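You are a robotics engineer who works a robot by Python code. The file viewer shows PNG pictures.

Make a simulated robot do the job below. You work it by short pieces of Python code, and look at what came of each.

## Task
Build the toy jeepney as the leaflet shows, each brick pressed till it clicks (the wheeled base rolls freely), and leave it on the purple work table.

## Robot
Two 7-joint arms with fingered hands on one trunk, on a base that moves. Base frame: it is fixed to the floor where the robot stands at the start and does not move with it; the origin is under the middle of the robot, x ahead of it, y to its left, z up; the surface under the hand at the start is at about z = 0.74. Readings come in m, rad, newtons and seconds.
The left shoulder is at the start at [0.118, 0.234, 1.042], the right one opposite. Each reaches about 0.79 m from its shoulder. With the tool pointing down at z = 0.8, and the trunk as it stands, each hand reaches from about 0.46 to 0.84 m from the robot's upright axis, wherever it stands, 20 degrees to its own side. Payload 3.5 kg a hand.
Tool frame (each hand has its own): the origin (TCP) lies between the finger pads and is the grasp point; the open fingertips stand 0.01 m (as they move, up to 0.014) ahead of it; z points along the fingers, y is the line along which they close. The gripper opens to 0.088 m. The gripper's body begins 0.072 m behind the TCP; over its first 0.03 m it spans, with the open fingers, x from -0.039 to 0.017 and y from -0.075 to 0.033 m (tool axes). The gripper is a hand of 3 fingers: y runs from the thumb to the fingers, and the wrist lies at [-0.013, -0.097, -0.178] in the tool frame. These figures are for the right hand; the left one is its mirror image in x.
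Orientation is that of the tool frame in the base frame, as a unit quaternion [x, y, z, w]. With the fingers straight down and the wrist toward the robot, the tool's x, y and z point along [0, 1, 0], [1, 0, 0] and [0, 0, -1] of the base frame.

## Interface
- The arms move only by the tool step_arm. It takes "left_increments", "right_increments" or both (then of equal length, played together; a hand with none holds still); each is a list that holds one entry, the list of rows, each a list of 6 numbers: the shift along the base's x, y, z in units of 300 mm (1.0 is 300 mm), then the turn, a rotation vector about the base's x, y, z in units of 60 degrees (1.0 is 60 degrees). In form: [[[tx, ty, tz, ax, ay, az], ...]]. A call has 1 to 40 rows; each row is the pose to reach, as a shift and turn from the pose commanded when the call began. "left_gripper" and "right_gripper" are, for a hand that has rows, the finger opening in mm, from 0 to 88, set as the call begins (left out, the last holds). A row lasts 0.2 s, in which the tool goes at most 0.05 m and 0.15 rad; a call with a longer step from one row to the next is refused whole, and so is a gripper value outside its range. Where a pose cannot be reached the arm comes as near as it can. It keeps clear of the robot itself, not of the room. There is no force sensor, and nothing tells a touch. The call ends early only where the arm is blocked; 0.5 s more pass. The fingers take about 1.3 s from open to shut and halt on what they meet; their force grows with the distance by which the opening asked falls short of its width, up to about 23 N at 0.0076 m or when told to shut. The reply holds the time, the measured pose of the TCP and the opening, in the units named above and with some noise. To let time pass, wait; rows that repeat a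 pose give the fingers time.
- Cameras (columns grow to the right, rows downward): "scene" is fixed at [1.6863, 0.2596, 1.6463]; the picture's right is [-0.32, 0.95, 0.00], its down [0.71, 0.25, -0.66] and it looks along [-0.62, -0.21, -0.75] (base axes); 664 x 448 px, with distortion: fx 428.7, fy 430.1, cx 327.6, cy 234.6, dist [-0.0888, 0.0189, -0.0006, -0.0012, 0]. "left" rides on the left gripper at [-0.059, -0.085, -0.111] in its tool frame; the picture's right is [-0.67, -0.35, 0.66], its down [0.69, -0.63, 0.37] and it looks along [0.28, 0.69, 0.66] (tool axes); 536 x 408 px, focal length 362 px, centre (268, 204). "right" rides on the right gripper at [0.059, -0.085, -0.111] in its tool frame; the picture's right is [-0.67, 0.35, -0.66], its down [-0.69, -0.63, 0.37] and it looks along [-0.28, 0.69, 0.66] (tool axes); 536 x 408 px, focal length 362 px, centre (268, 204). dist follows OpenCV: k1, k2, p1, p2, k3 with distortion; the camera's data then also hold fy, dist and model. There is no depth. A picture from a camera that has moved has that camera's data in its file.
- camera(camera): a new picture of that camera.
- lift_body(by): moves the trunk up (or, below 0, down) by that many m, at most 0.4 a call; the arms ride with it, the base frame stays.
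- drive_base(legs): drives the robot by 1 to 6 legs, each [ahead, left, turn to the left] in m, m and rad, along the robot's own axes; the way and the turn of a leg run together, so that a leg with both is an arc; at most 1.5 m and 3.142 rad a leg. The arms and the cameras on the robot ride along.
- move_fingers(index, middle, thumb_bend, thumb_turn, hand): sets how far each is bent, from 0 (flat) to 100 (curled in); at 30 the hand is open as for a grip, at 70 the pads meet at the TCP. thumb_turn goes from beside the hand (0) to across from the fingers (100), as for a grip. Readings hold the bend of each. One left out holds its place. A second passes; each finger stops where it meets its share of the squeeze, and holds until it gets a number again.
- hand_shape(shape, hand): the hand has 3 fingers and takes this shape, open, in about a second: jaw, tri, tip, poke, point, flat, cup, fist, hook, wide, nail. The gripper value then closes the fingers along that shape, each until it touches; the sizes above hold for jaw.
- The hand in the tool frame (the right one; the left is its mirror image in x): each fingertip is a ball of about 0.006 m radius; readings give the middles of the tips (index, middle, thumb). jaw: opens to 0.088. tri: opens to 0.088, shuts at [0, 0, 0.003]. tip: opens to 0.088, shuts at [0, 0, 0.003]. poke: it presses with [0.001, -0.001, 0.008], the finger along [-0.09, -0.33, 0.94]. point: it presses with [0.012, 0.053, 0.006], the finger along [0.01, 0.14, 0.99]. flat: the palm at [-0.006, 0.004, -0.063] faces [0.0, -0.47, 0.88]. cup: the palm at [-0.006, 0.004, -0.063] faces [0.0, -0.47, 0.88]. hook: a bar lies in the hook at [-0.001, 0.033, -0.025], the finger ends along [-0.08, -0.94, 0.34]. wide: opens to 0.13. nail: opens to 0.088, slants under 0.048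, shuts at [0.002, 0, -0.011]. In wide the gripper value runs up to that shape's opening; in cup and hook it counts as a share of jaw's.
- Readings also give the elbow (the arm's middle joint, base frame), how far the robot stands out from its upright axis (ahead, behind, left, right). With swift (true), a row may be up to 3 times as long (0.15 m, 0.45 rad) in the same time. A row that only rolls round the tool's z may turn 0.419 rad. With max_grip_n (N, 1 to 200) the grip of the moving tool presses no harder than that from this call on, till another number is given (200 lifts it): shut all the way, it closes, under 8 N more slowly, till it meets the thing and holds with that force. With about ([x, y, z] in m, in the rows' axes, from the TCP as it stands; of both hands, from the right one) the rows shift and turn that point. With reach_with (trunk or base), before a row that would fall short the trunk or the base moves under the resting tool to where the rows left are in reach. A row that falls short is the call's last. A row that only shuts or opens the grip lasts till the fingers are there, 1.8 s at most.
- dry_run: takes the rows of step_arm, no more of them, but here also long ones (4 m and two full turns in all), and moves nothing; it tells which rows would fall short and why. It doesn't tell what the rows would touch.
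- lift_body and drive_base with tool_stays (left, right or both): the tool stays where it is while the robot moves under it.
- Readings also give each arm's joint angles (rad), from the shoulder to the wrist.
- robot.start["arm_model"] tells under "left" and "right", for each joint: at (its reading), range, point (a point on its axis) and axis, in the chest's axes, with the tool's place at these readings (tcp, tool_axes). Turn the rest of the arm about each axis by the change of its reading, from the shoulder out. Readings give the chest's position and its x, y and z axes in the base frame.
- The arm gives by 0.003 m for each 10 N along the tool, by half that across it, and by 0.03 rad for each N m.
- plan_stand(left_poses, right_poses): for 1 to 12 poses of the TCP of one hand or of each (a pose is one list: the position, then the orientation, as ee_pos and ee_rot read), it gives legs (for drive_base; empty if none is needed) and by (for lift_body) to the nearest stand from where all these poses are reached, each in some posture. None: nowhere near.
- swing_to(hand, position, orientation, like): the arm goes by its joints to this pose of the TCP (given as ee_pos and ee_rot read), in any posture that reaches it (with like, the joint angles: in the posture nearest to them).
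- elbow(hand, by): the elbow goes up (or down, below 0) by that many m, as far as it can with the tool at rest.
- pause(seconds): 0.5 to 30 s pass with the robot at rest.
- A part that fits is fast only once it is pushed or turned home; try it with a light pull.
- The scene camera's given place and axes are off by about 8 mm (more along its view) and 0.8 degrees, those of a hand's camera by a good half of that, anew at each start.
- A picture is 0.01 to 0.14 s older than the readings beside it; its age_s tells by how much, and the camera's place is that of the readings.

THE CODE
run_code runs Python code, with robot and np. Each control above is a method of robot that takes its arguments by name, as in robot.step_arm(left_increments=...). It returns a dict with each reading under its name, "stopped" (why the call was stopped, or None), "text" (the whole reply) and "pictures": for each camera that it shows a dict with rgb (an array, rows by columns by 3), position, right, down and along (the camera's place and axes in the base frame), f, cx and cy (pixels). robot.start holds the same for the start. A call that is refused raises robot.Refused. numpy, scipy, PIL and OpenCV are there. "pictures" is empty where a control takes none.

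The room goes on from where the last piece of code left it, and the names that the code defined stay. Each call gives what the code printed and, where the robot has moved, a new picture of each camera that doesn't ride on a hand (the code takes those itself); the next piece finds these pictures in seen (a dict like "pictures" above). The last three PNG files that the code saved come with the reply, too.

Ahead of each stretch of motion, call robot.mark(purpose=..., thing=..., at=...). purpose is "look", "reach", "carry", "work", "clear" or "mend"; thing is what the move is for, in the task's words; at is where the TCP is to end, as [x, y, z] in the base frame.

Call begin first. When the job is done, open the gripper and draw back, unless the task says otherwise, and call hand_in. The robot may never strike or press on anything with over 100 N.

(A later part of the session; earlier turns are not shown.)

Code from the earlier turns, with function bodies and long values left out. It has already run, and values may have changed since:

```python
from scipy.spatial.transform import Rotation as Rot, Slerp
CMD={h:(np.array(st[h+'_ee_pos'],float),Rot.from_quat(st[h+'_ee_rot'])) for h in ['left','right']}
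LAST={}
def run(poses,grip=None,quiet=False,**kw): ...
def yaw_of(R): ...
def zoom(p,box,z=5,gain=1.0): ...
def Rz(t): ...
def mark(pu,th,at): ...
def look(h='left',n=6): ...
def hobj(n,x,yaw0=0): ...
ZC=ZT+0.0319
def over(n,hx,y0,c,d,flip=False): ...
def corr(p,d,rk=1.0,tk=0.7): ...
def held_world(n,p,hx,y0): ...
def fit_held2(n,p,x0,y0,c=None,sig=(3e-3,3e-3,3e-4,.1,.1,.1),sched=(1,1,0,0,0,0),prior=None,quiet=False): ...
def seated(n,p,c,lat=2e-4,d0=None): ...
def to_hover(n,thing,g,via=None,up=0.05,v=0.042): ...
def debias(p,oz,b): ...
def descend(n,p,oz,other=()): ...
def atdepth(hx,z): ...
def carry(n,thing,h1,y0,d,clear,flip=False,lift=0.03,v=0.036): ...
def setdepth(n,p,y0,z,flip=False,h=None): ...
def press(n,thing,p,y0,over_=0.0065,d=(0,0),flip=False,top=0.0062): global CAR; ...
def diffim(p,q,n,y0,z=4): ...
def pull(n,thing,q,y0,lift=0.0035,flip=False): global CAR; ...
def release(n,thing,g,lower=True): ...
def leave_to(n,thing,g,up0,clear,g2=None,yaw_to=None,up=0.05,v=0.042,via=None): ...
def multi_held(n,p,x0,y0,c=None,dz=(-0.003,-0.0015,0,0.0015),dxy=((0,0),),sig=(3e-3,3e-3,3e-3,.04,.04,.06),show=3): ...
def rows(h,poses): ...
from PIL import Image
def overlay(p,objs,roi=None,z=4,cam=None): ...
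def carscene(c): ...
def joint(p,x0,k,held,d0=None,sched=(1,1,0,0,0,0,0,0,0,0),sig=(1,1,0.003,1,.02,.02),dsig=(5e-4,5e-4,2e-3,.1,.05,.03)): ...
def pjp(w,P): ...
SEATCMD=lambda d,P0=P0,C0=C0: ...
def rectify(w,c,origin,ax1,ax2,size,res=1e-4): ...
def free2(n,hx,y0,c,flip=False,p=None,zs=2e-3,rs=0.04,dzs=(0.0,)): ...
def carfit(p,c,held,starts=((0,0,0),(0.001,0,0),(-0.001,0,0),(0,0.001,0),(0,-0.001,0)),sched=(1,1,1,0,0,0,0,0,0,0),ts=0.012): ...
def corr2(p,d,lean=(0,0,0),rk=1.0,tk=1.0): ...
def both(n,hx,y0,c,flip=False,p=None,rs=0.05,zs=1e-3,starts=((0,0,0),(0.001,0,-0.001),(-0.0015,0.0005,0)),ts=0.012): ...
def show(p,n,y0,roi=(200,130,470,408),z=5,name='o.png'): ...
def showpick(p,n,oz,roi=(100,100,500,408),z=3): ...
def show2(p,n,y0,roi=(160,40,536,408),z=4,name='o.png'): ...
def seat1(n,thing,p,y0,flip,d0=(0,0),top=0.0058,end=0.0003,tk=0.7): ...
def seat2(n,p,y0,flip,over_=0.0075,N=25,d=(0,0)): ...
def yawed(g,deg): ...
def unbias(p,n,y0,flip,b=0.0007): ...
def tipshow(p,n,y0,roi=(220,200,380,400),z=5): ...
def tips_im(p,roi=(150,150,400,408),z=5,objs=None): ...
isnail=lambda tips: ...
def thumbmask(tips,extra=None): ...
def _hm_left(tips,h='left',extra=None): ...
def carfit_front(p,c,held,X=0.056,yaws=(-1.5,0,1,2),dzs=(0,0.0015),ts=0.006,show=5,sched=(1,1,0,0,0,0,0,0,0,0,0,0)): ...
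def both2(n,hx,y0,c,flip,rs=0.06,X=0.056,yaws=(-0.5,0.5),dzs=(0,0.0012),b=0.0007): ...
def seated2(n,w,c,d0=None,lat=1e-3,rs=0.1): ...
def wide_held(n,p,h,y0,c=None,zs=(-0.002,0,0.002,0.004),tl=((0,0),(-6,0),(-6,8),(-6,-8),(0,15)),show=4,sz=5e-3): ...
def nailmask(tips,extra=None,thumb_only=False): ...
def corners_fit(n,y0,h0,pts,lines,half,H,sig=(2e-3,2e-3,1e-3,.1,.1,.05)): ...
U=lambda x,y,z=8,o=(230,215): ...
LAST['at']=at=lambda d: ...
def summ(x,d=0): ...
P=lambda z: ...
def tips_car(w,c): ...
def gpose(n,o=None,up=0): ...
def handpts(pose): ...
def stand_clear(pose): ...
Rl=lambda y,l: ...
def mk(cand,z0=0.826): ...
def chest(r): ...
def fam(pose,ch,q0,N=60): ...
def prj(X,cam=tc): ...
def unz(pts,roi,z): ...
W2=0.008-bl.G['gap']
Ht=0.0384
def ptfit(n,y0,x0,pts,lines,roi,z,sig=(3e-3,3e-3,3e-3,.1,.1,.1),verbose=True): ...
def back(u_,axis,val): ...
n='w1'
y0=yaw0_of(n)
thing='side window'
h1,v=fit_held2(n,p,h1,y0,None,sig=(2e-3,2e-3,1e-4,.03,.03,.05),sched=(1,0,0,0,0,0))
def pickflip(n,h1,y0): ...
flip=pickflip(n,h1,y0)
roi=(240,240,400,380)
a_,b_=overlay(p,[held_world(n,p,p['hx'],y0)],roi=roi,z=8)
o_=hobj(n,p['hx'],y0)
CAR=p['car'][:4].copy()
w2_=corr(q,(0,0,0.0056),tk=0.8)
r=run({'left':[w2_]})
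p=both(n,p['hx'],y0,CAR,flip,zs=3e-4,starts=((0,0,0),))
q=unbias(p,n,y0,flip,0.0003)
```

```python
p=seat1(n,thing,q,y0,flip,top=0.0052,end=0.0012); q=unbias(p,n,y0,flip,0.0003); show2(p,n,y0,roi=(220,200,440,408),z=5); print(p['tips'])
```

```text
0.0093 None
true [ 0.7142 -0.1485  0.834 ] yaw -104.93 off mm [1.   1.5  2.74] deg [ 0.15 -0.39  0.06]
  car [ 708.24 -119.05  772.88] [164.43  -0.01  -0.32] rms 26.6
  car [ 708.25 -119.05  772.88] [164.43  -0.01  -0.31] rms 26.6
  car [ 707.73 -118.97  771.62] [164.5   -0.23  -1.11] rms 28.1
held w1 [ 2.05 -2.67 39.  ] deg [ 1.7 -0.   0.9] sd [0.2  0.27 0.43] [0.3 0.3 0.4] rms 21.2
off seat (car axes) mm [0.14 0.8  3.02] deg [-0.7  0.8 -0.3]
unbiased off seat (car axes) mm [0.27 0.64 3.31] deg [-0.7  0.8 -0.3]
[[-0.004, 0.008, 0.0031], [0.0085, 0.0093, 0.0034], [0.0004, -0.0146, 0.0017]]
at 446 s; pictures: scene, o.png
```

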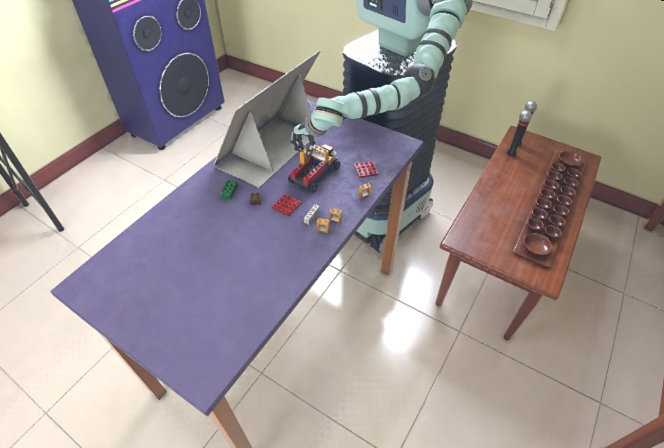

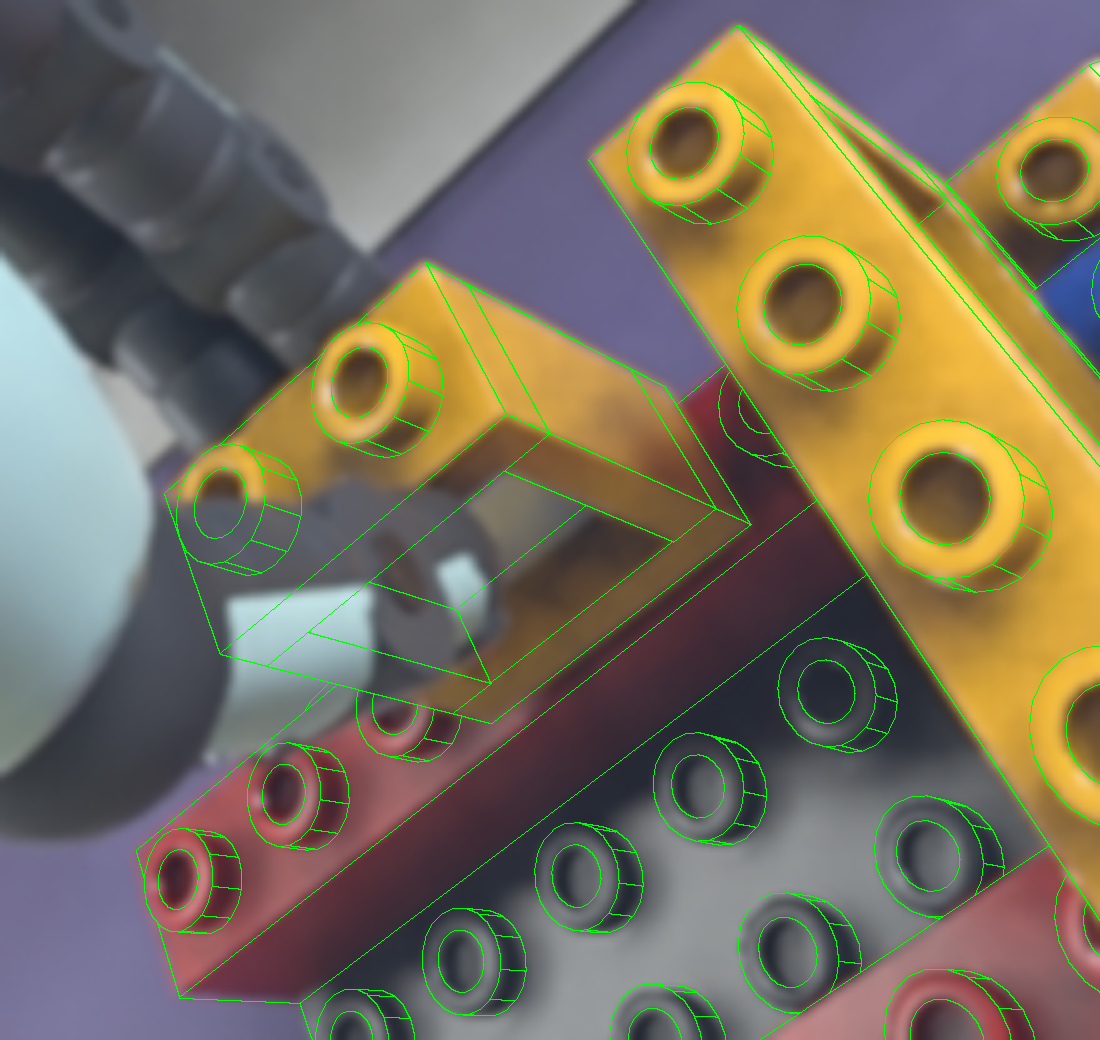

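```python
w=LAST['at']([-0.0003,-0.0002,0.0054]); mark('work',thing,w[0]); r=run({'left':[w]})
hp=atdepth(p['hx'],0.0383)
p=both(n,hp,y0,p['car'],flip,zs=1e-4,starts=((0,0,0),)); print(p['tips'])
```

```text
left at [ 0.7123 -0.1456  0.836 ] err mm [-1.2  4.3  0.5] deg [ 0.18 -0.37 -0.08] w 0.0093 rows 1 t 446.7
true [ 0.7143 -0.1473  0.8353] yaw -104.85 off mm [ 0.78  2.63 -0.22] deg [ 0.15 -0.44  0.13]
  car [ 708.19 -117.93  771.91] [164.52   0.02  -0.2 ] rms 27.3
held w1 [ 1.24 -3.16 38.34] deg [ 1.3 -0.7  0.7] sd [0.16 0.15 0.1 ] [0.2 0.3 0.3] rms 23.7
off seat (car axes) mm [0.81 0.16 5.82] deg [-0.3  0.1 -0.1]
[[-0.004, 0.008, 0.0031], [0.0085, 0.0093, 0.0034], [0.0004, -0.0146, 0.0017]]
at 447 s; pictures: scene
```

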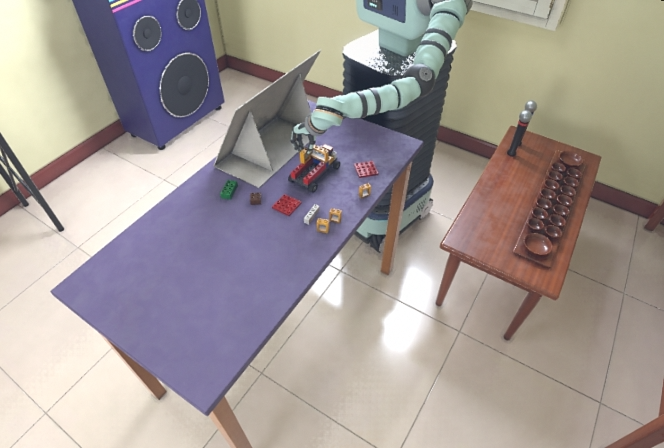

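```python
at0=LAST['at']; d_=np.array([-0.00105,-0.00045,0]); LAST['at']=at=lambda d,a=at0,s=d_: a(np.array(d)+s)
r=run({'left':[at([0,0,0.0054]),at([0,0,0.005]),at([0,0,0.0036]),at([0,0,0.0012])]})
p=both(n,p['hx'],y0,p['car'],flip,zs=1e-4,starts=((0,0,0),)); show2(p,n,y0,roi=(220,200,440,408),z=5)
```

```text
left at [ 0.713  -0.1465  0.8329] err mm [-1.3  3.4  1.6] deg [ 0.18 -0.37 -0.08] w 0.0097 rows 4 t 447.8
true [ 0.7143 -0.1483  0.8331] yaw -105.01 off mm [-0.    1.55  1.84] deg [ 0.13 -0.33 -0.03]
  car [ 706.85 -118.43  771.99] [164.35   0.03  -0.33] rms 26.5
held w1 [ 1.04 -2.93 38.37] deg [ 1.9 -0.9  2.1] sd [0.17 0.14 0.1 ] [0.2 0.3 0.3] rms 21.8
off seat (car axes) mm [-0.41  0.55  3.61] deg [-0.9 -0.1 -1.5]
at 448 s; pictures: scene, o.png
```

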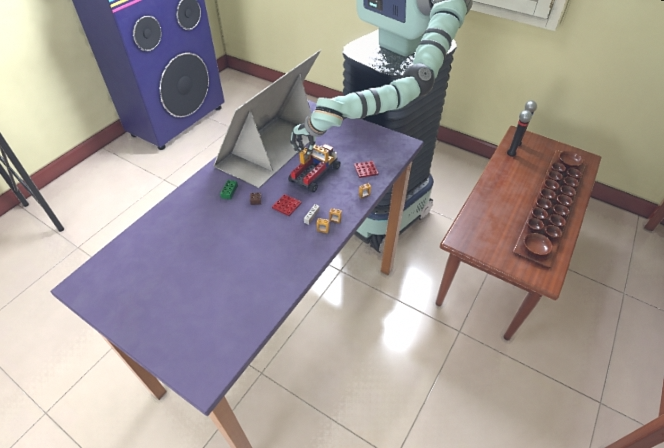

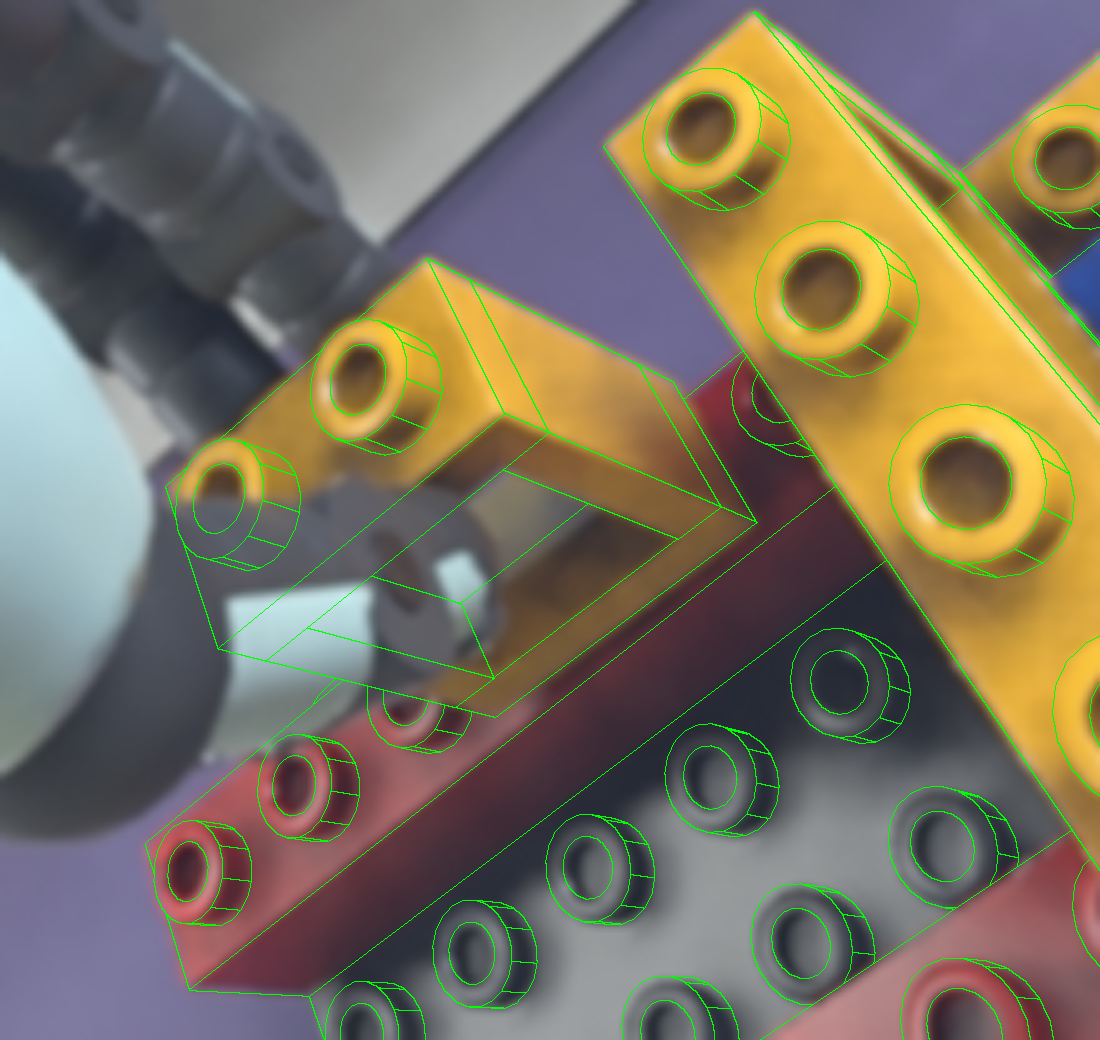

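```python
r=run({'left':[at([0,-0.0002,-0.0005]),at([0,-0.0003,-0.0022])]})
p=both(n,p['hx'],y0,p['car'],flip,zs=5e-4,starts=((0,0,0),)); show2(p,n,y0,roi=(220,200,440,408),z=5); print(r['left_fingertips'])
```

```text
left at [ 0.7126 -0.1472  0.8328] err mm [-1.8  2.4  4.9] deg [ 0.14 -0.71 -0.08] w 0.0096 rows 2 t 448.6
true [ 0.7128 -0.1486  0.8316] yaw -104.88 off mm [-1.56  0.99  3.75] deg [ 0.1  -0.43  0.1 ]
  car [ 705.32 -118.39  771.6 ] [164.49   0.    -0.36] rms 26.7
held w1 [ 1.09 -2.84 38.2 ] deg [ 2.7 -1.6  2.5] sd [0.17 0.2  0.29] [0.3 0.3 0.3] rms 22.4
off seat (car axes) mm [-0.59  0.95  2.71] deg [-1.7 -0.7 -1.9]
[[-0.0052, 0.0082, 0.0035], [0.009, 0.0103, 0.0025], [0.0001, -0.0138, 0.0023]]
at 449 s; pictures: scene, o.png
```

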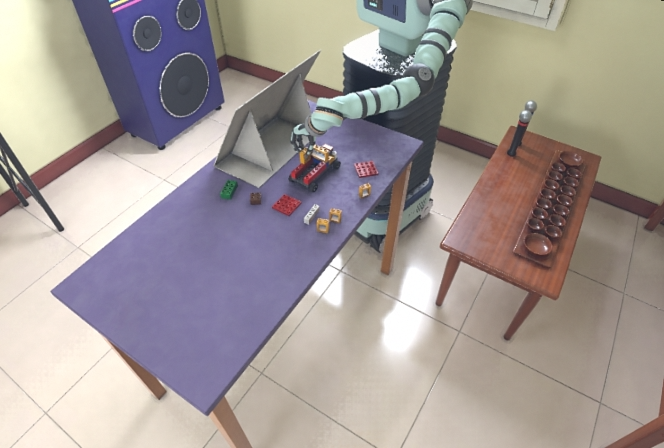

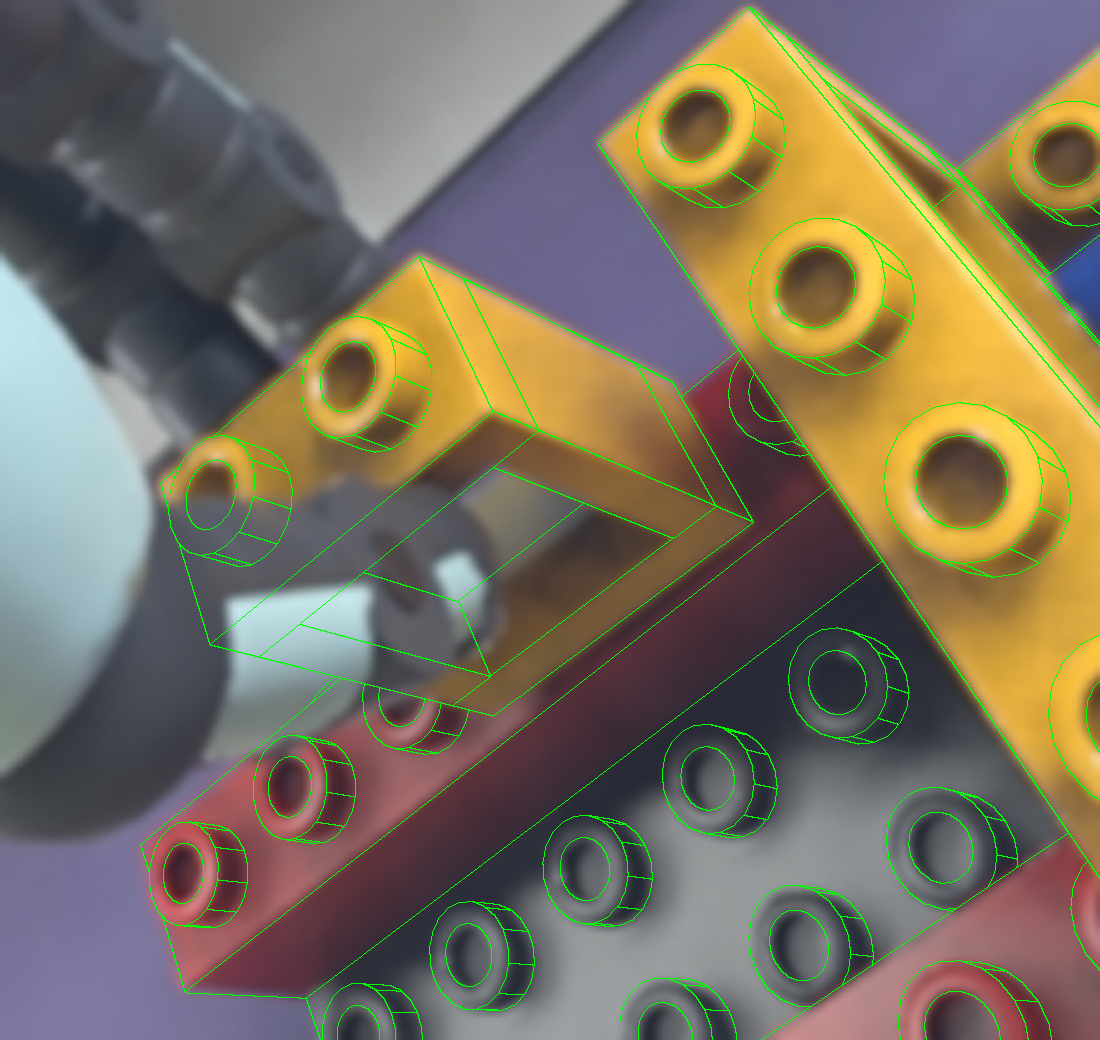

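```python
def atshift(d=(0,0,0),rot=(0,0,0),pp=None):
    """shift the seat reference: d in car axes, rot (deg, car axes) about the part's foot"""
    pp=pp or p; a0=LAST['at']; Rc=Rz(pp['car'][3]); dR=Rot.from_rotvec(Rc@np.radians(rot)); arm=pp['R'].apply(pp['hx'][:3])
    ref=a0([0,0,0]); ref=(ref[0]+Rc@np.array(d)-(dR.apply(arm)-arm),dR*ref[1])
    LAST['at']=lambda d_:(ref[0]+Rc@np.array(d_),ref[1]); return LAST['at']
at=atshift((0.0002,-0.0008,0),(0.8,0,1.2))
r=run({'left':[at([0,0.0003,0.003]),at([0,0,0.005])]},{'left':0},max_grip_n=17)
p=both(n,p['hx'],y0,p['car'],flip,zs=5e-4,starts=((0,0,0),)); show2(p,n,y0,roi=(220,200,440,408),z=5); print(r['left_fingertips'])
```

```text
left at [ 0.7132 -0.1459  0.8364] err mm [-1.3  2.7  1.3] deg [-0.05 -0.32  0.11] w 0.0088 rows 2 t 449.4
true [ 0.7133 -0.1465  0.8364] yaw -103.62 off mm [-1.21  2.08  1.32] deg [-0.02 -0.2   0.17]
  car [ 706.76 -117.23  772.91] [164.71  -0.03  -0.35] rms 27.0
held w1 [ 1.64 -2.69 38.75] deg [1.1 0.4 0. ] sd [0.15 0.19 0.27] [0.3 0.2 0.3] rms 22.4
off seat (car axes) mm [0.31 1.13 5.61] deg [1.  1.1 1.7]
[[-0.0046, 0.0073, 0.0026], [0.0096, 0.0089, 0.0036], [0.0007, -0.0149, 0.002]]
at 449 s; pictures: scene, o.png
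```

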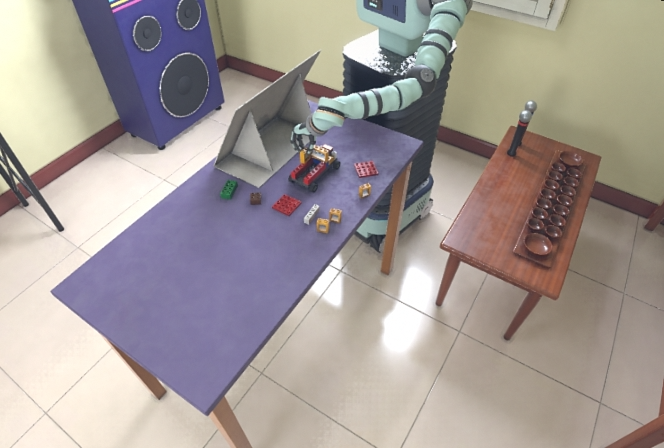

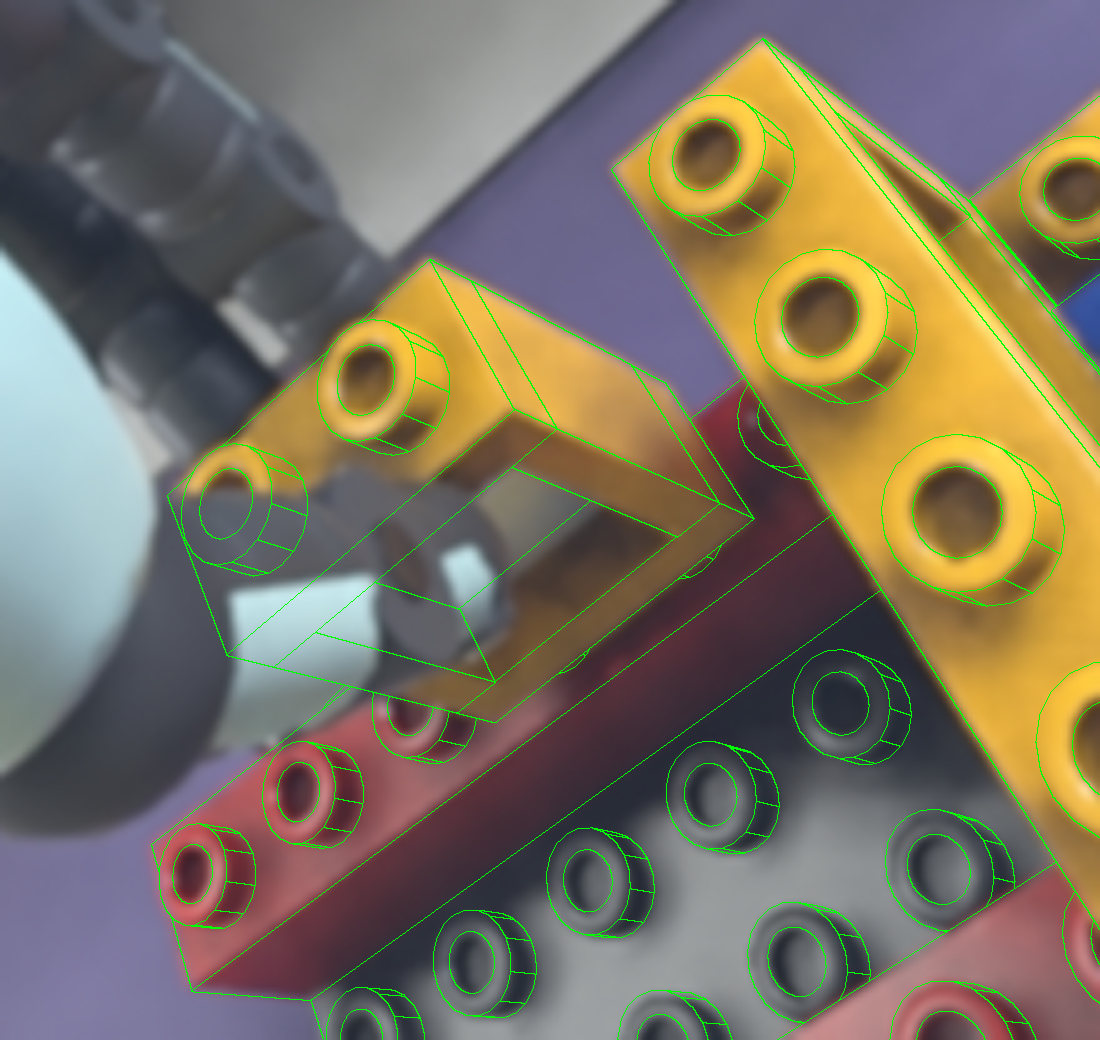

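```python
q=unbias(p,n,y0,flip,0.00065); q['a']=np.radians([0.6,0.6,0.9])
w=corr(q,(0,-0.0001,0.0051),tk=1.0); r=run({'left':[w]})
p=both(n,p['hx'],y0,p['car'],flip,zs=1e-3,starts=((0,0,0),)); q=unbias(p,n,y0,flip,0.00065)
```

```text
unbiased off seat (car axes) mm [0.59 0.79 6.24] deg [1.  1.1 1.7]
left at [ 0.7155 -0.1464  0.8352] err mm [-0.   1.9  1.2] deg [ 0.09 -0.18 -0.04] w 0.0087 rows 1 t 450.0
true [ 0.7154 -0.1474  0.8348] yaw -104.49 off mm [-0.11  0.95  0.79] deg [ 0.13 -0.26  0.17]
  car [ 706.86 -118.34  772.22] [164.68  -0.02  -0.29] rms 25.8
held w1 [ 1.89 -2.29 39.43] deg [ 1.2  0.3 -0.1] sd [0.18 0.24 0.37] [0.3 0.3 0.3] rms 22.9
off seat (car axes) mm [-1.54  0.3   3.96] deg [0.1 0.4 0.9]
unbiased off seat (car axes) mm [-1.28 -0.04  4.6 ] deg [0.1 0.4 0.9]
at 450 s; pictures: scene
```

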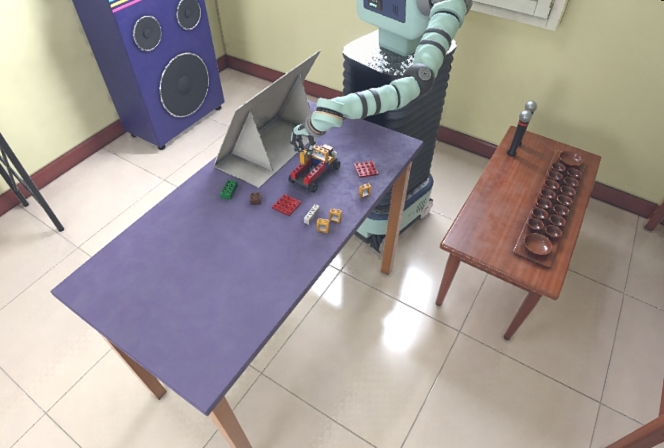

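```python
def fixd(p,D):
    return unbias(p,n,y0,flip,p['hx'][2]-D)
q=fixd(p,0.0382); q['a']=np.zeros(3)
w=corr(q,(0,-0.0001,0.0051),tk=1.0); r=run({'left':[w]})
p=both(n,p['hx'],y0,p['car'],flip,zs=1e-3,starts=((0,0,0),)); q=fixd(p,0.0382)
```

```text
unbiased off seat (car axes) mm [-1.05 -0.34  5.18] deg [0.1 0.4 0.9]
left at [ 0.7143 -0.145   0.8352] err mm [-0.2  3.3  1.3] deg [ 0.19 -0.3   0.08] w 0.0087 rows 1 t 450.3
true [ 0.7157 -0.147   0.8347] yaw -104.50 off mm [1.26 1.27 0.81] deg [ 0.11 -0.26  0.17]
  car [ 708.05 -118.25  772.73] [164.69   0.02  -0.33] rms 26.1
held w1 [ 2.18 -1.88 40.12] deg [1.3 0.3 0. ] sd [0.21 0.26 0.46] [0.3 0.3 0.4] rms 22.5
off seat (car axes) mm [-0.9   0.71  2.69] deg [-0.   0.4  0.8]
unbiased off seat (car axes) mm [-0.13 -0.28  4.59] deg [-0.   0.4  0.8]
at 450 s; pictures: scene
```

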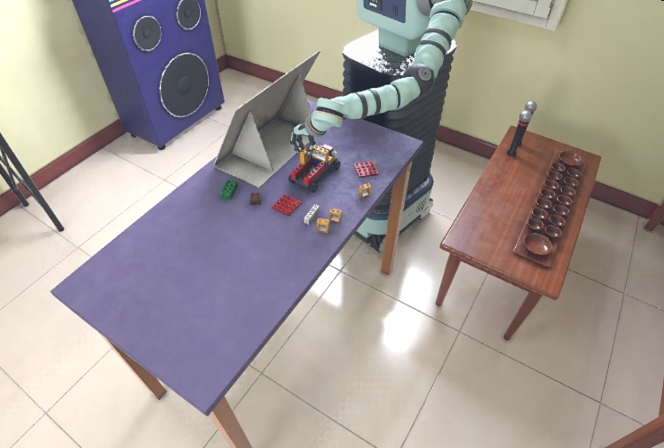

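```python
c0=CMD['left']; Rc=Rz(p['car'][3]); ref=(c0[0]-[0,0,0.0048],c0[1]); LAST['at']=at=lambda d,ref=ref,Rc=Rc:(ref[0]+Rc@np.array(d),ref[1])
r=run({'left':[at([0,0,0.003]),at([0,0,0.0008]),at([0,0,-0.0015])]})
p=both(n,q['hx'],y0,p['car'],flip,zs=1e-4,starts=((0,0,0),)); show2(p,n,y0,roi=(220,200,440,408),z=5); print(r['left_fingertips'])
```

```text
left at [ 0.7147 -0.1466  0.8325] err mm [0.2 1.7 4.9] deg [-0.07 -0.5   0.19] w 0.0089 rows 3 t 451.1
true [ 0.7156 -0.1474  0.8322] yaw -104.52 off mm [1.13 0.85 4.6 ] deg [ 0.05 -0.42  0.15]
  car [ 708.62 -118.49  771.95] [164.69  -0.06  -0.33] rms 26.8
held w1 [ 1.85 -2.61 38.19] deg [1.6 0.2 0.6] sd [0.14 0.16 0.1 ] [0.3 0.2 0.3] rms 22.5
off seat (car axes) mm [-0.04  0.28  2.92] deg [-0.3  0.4  0.2]
[[-0.0046, 0.0073, 0.0026], [0.0083, 0.0088, 0.0035], [0.0007, -0.0149, 0.002]]
at 451 s; pictures: scene, o.png
```

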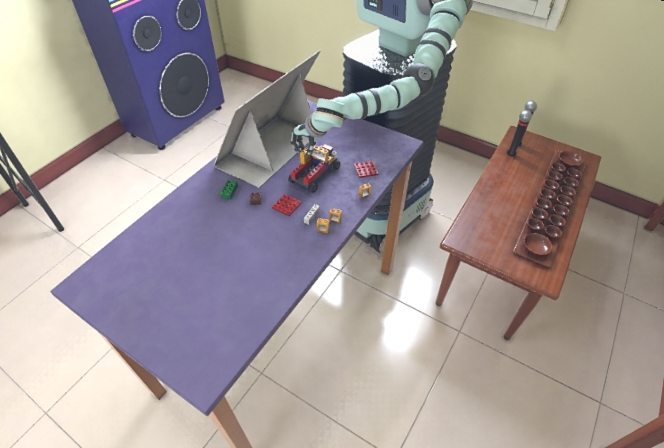

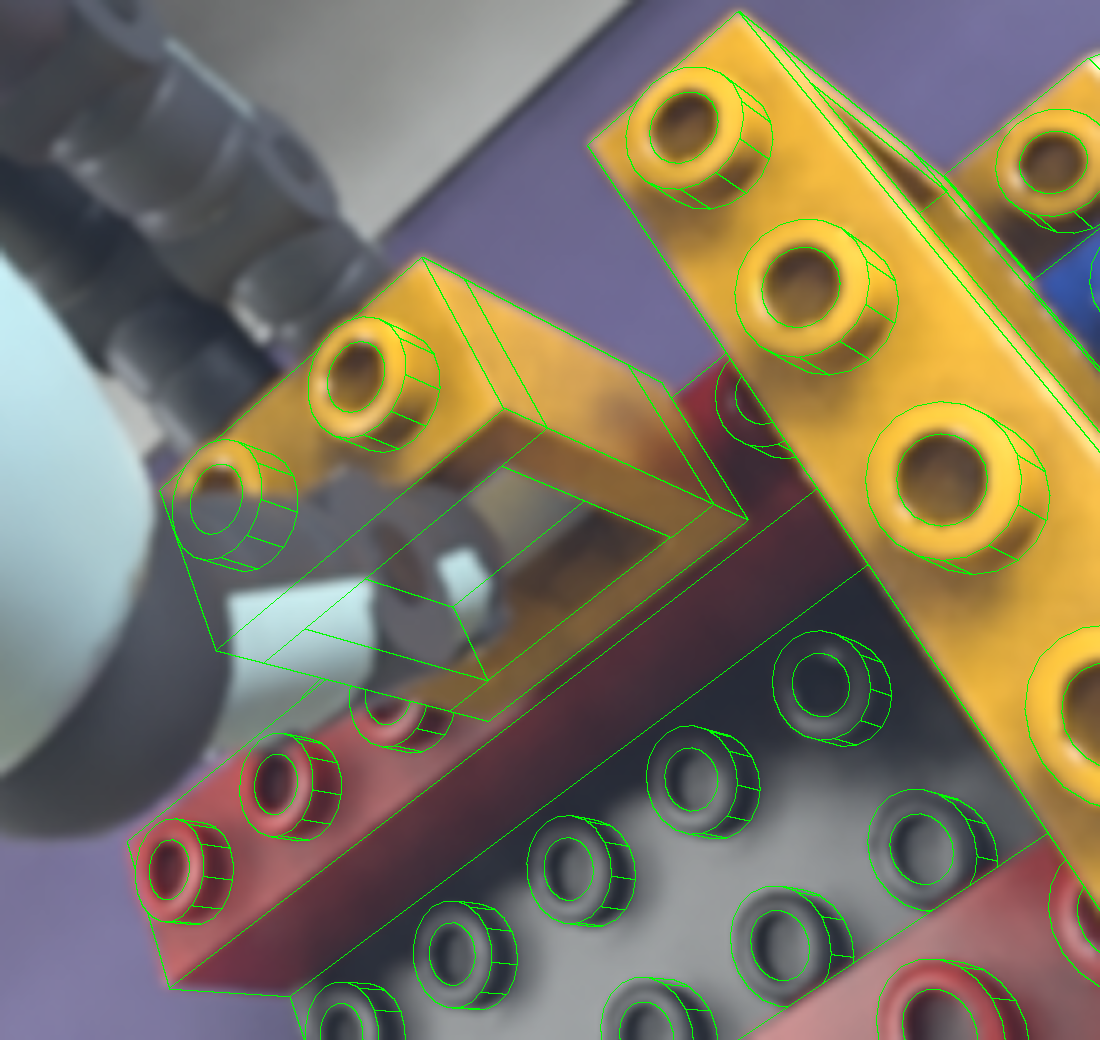

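```python
r=run({'left':[at([0,0,-0.003]),at([0,0,-0.0045])]})
p=both(n,p['hx'],y0,p['car'],flip,zs=1e-4,starts=((0,0,0),)); show2(p,n,y0,roi=(220,200,440,408),z=5); print(r['left_fingertips'])
```

```text
left at [ 0.7127 -0.1454  0.8307] err mm [-1.8  2.9  6.1] deg [-0.08 -0.61  0.2 ] w 0.0094 rows 2 t 452.0
true [ 0.7141 -0.1472  0.8294] yaw -104.58 off mm [-0.41  1.1   4.82] deg [-0.01 -0.46  0.09]
  car [ 707.14 -118.22  770.68] [164.6   -0.05  -0.35] rms 26.9
held w1 [ 2.3  -1.8  38.17] deg [ 2.  -0.2  1.7] sd [0.16 0.17 0.1 ] [0.3 0.3 0.4] rms 23.0
off seat (car axes) mm [-0.53  1.13  1.44] deg [-0.6  0.2 -0.9]
[[-0.0054, 0.0068, 0.002], [0.0083, 0.0088, 0.0035], [0.0007, -0.0149, 0.002]]
at 452 s; pictures: scene, o.png
```

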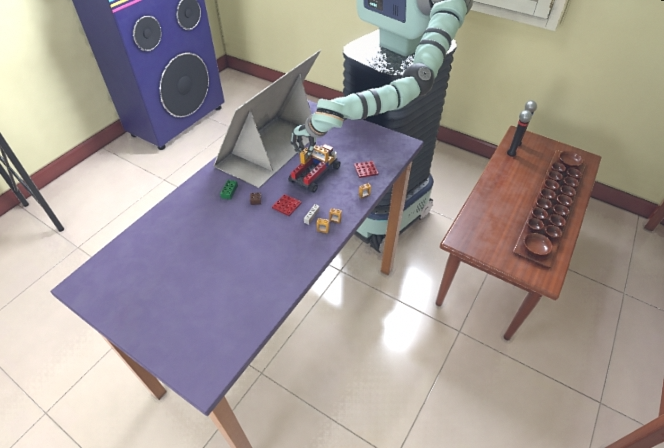

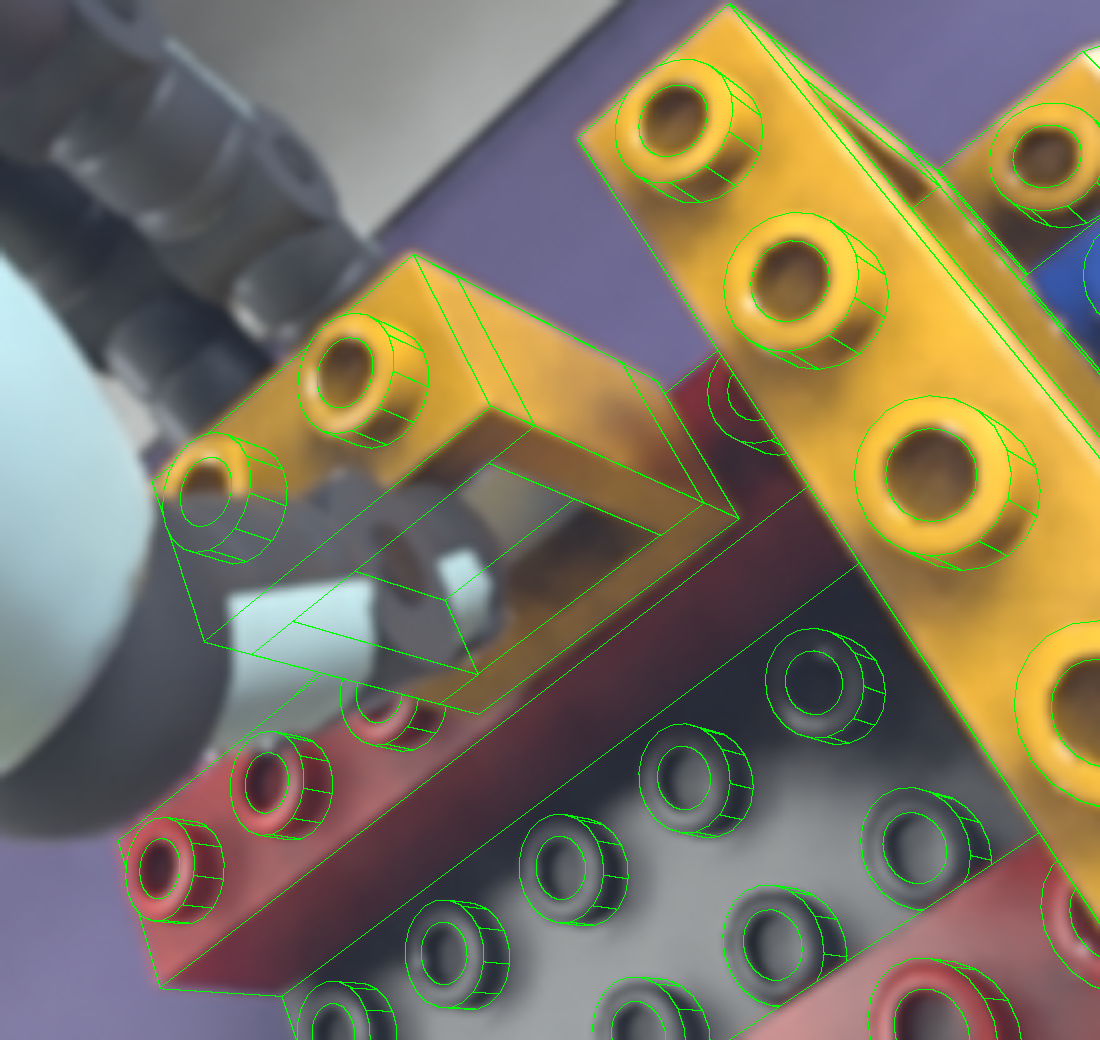

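```python
at=atshift((-0.0003,0.0002,0))
r=run({'left':[at([0.0003,-0.0002,0.0005]),at([0,0,0.003])]})
p=both(n,atdepth(p['hx'],0.0364),y0,p['car'],flip,zs=1e-4,starts=((0,0,0),)); 
def AB(p): e=p['e']*1e3; h=atdepth(p['hx'],0.0382)*1e3; print('A %.2f B %.2f | at38.2 x %.2f y %.2f | hand-car %.2f'%(e[1]+0.55*e[2],e[0]-0.4*e[2],h[0],h[1],(p['pos'][2]-p['car'][2])*1e3))
AB(p); show2(p,n,y0,roi=(220,200,440,408),z=5); print(r['left_fingertips'])
```

```text
left at [ 0.7124 -0.1469  0.8324] err mm [-2.3  1.7  0.3] deg [ 0.18 -0.42  0.08] w 0.0086 rows 2 t 453.0
true [ 0.7143 -0.1483  0.8311] yaw -104.42 off mm [-0.45  0.29 -0.96] deg [ 0.16 -0.3   0.25]
  car [ 707.3  -119.03  770.79] [164.77   0.    -0.32] rms 27.0
held w1 [ 1.75 -3.54 36.43] deg [1.3 0.9 1.4] sd [0.16 0.16 0.1 ] [0.3 0.3 0.4] rms 22.4
off seat (car axes) mm [ 0.15 -0.4   4.72] deg [-0.1  1.1 -0.6]
A 2.19 B -1.74 | at38.2 x 2.46 y -2.66 | hand-car 60.34
[[-0.0054, 0.0068, 0.002], [0.0083, 0.0088, 0.0035], [0.0007, -0.0149, 0.002]]
at 453 s; pictures: scene, o.png
```

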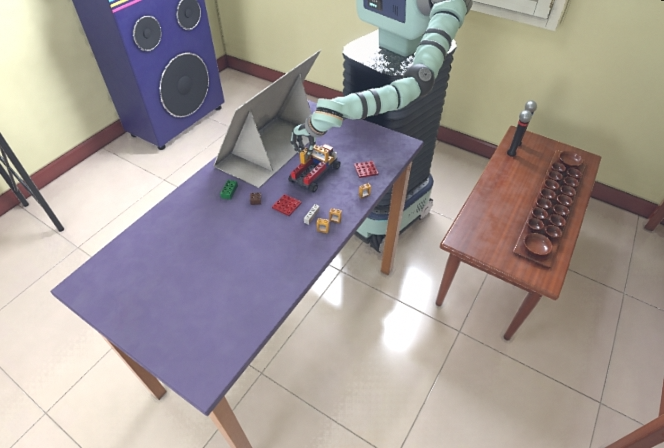

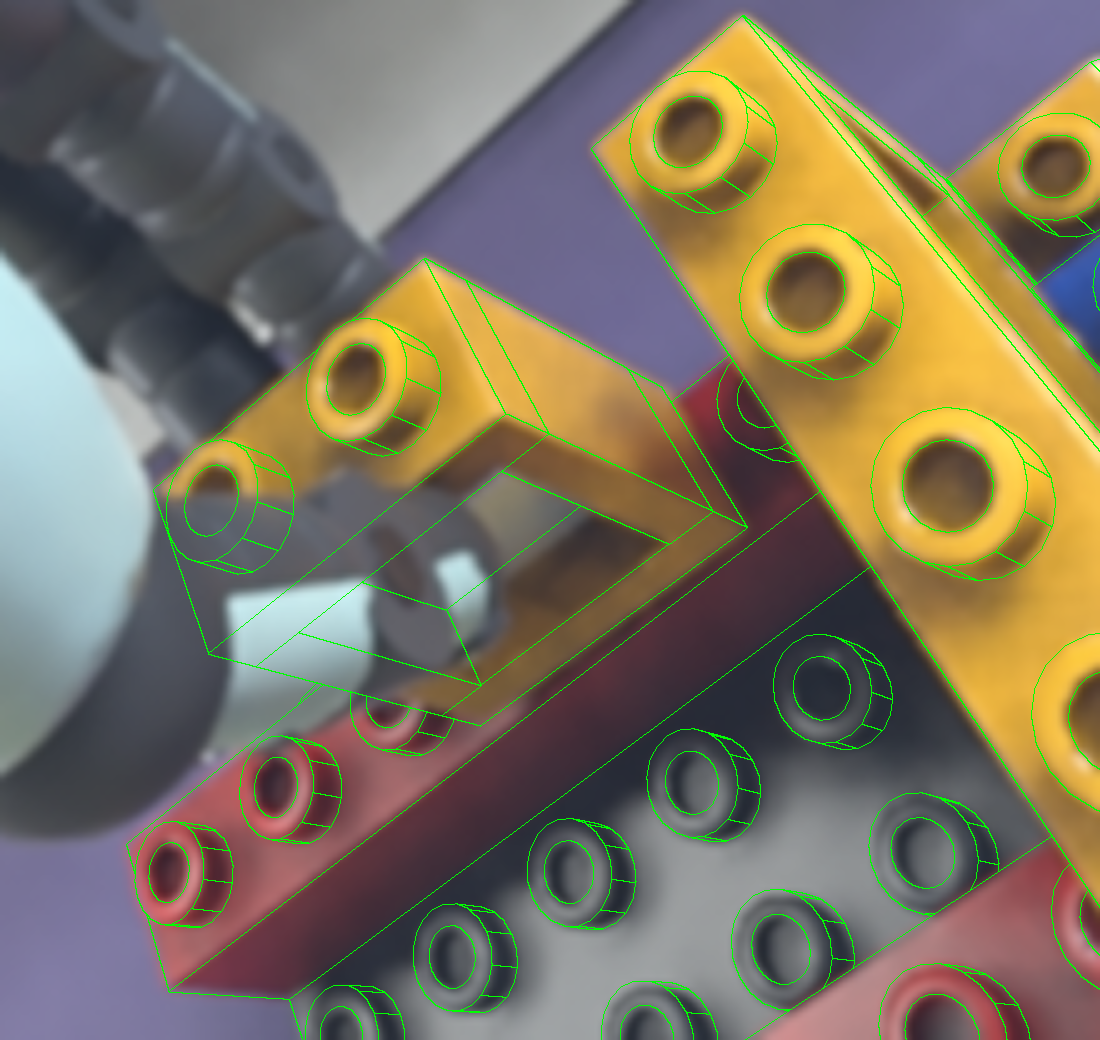

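```python
r=run({'left':[at([0,0,0.001]),at([0,0,-0.0012]),at([0,0,-0.003])]})
p=both(n,atdepth(p['hx'],0.0366),y0,p['car'],flip,zs=1e-4,starts=((0,0,0),)); AB(p); show2(p,n,y0,roi=(220,200,440,408),z=5); print(r['left_fingertips'])
```

```text
left at [ 0.7139 -0.1465  0.8315] err mm [-0.8  2.1  5.4] deg [-0.07 -0.5   0.08] w 0.0088 rows 3 t 453.8
true [ 0.7157 -0.1471  0.8298] yaw -104.54 off mm [1.03 1.44 3.7 ] deg [-0.14 -0.35  0.13]
  car [ 708.81 -118.09  770.88] [164.66   0.08  -0.36] rms 26.9
held w1 [ 1.97 -2.81 36.6 ] deg [1.9 0.1 2.2] sd [0.16 0.16 0.1 ] [0.3 0.3 0.3] rms 22.7
off seat (car axes) mm [-0.12  0.32  3.11] deg [-0.5  0.4 -1.4]
A 2.03 B -1.36 | at38.2 x 2.61 y -2.01 | hand-car 58.90
[[-0.0054, 0.0068, 0.002], [0.0083, 0.0088, 0.0035], [0.0007, -0.0149, 0.002]]
at 454 s; pictures: scene, o.png
```

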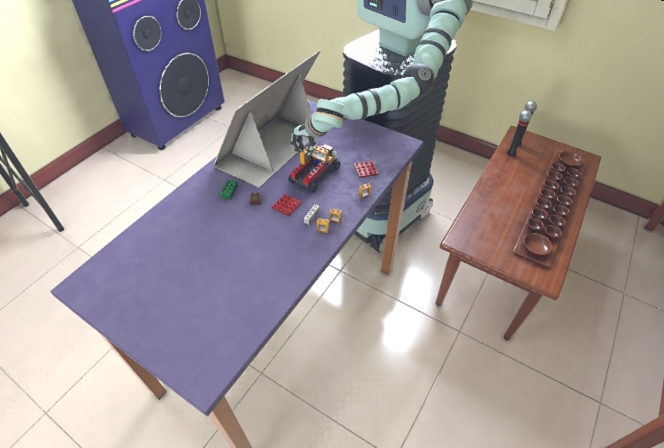

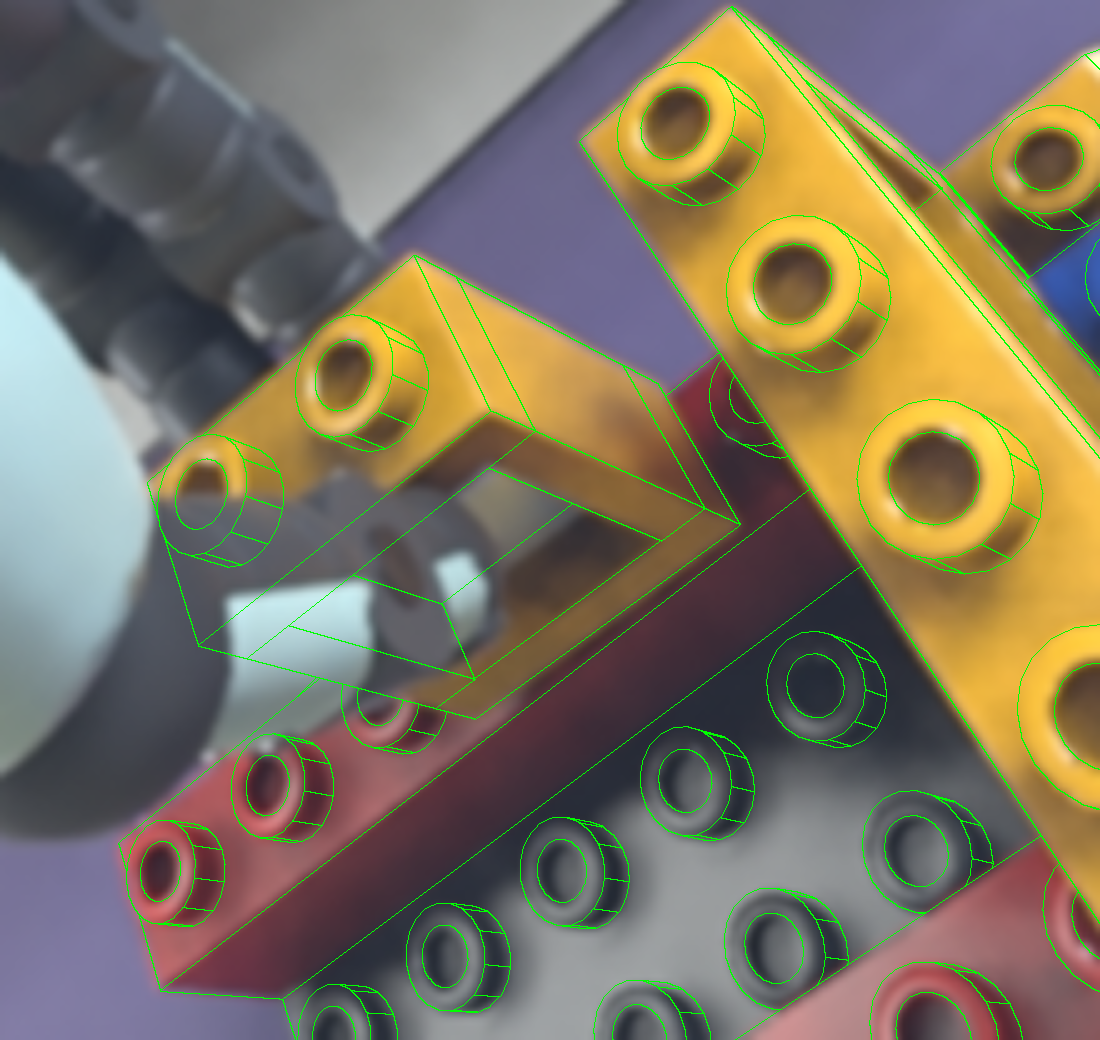

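```python
CAR=p['car'][:4].copy(); CAR[2]=ZC
mark('work',thing,at([0,0,0.002])[0]); r=run({'left':[at([0,0,0.002])]},quiet=True)
r=run({'left':[at([0,0,0.002]),at([0,0,0.002]),at([0,0,0.012]),at([0,-0.005,0.024])]},{'left':26})
w=look('left',16); o,objs=seated2(n,w,p['car'],d0=np.r_[0,0,0.0034,0,0,0])
a_,b_=overlay(w,objs,roi=(220,160,480,408),z=5); Image.fromarray(b_).save('o.png')
```

```text
left at [ 0.7151 -0.1406  0.8559] err mm [-0.9  3.1  2.8] deg [ 0.06 -0.4   0.19] w 0.0252 rows 4 t 456.4
true [ 0.7159 -0.142   0.8551] yaw -104.47 off mm [-0.12  1.72  2.06] deg [ 0.04 -0.17  0.2 ]
car [ 707.72 -117.82  773.12] [164.7    0.05  -0.51] w1 [-1.31 -0.44  2.49] [2.4 6.1 0.7] rms 28.5
at 456 s; pictures: scene, o.png
```

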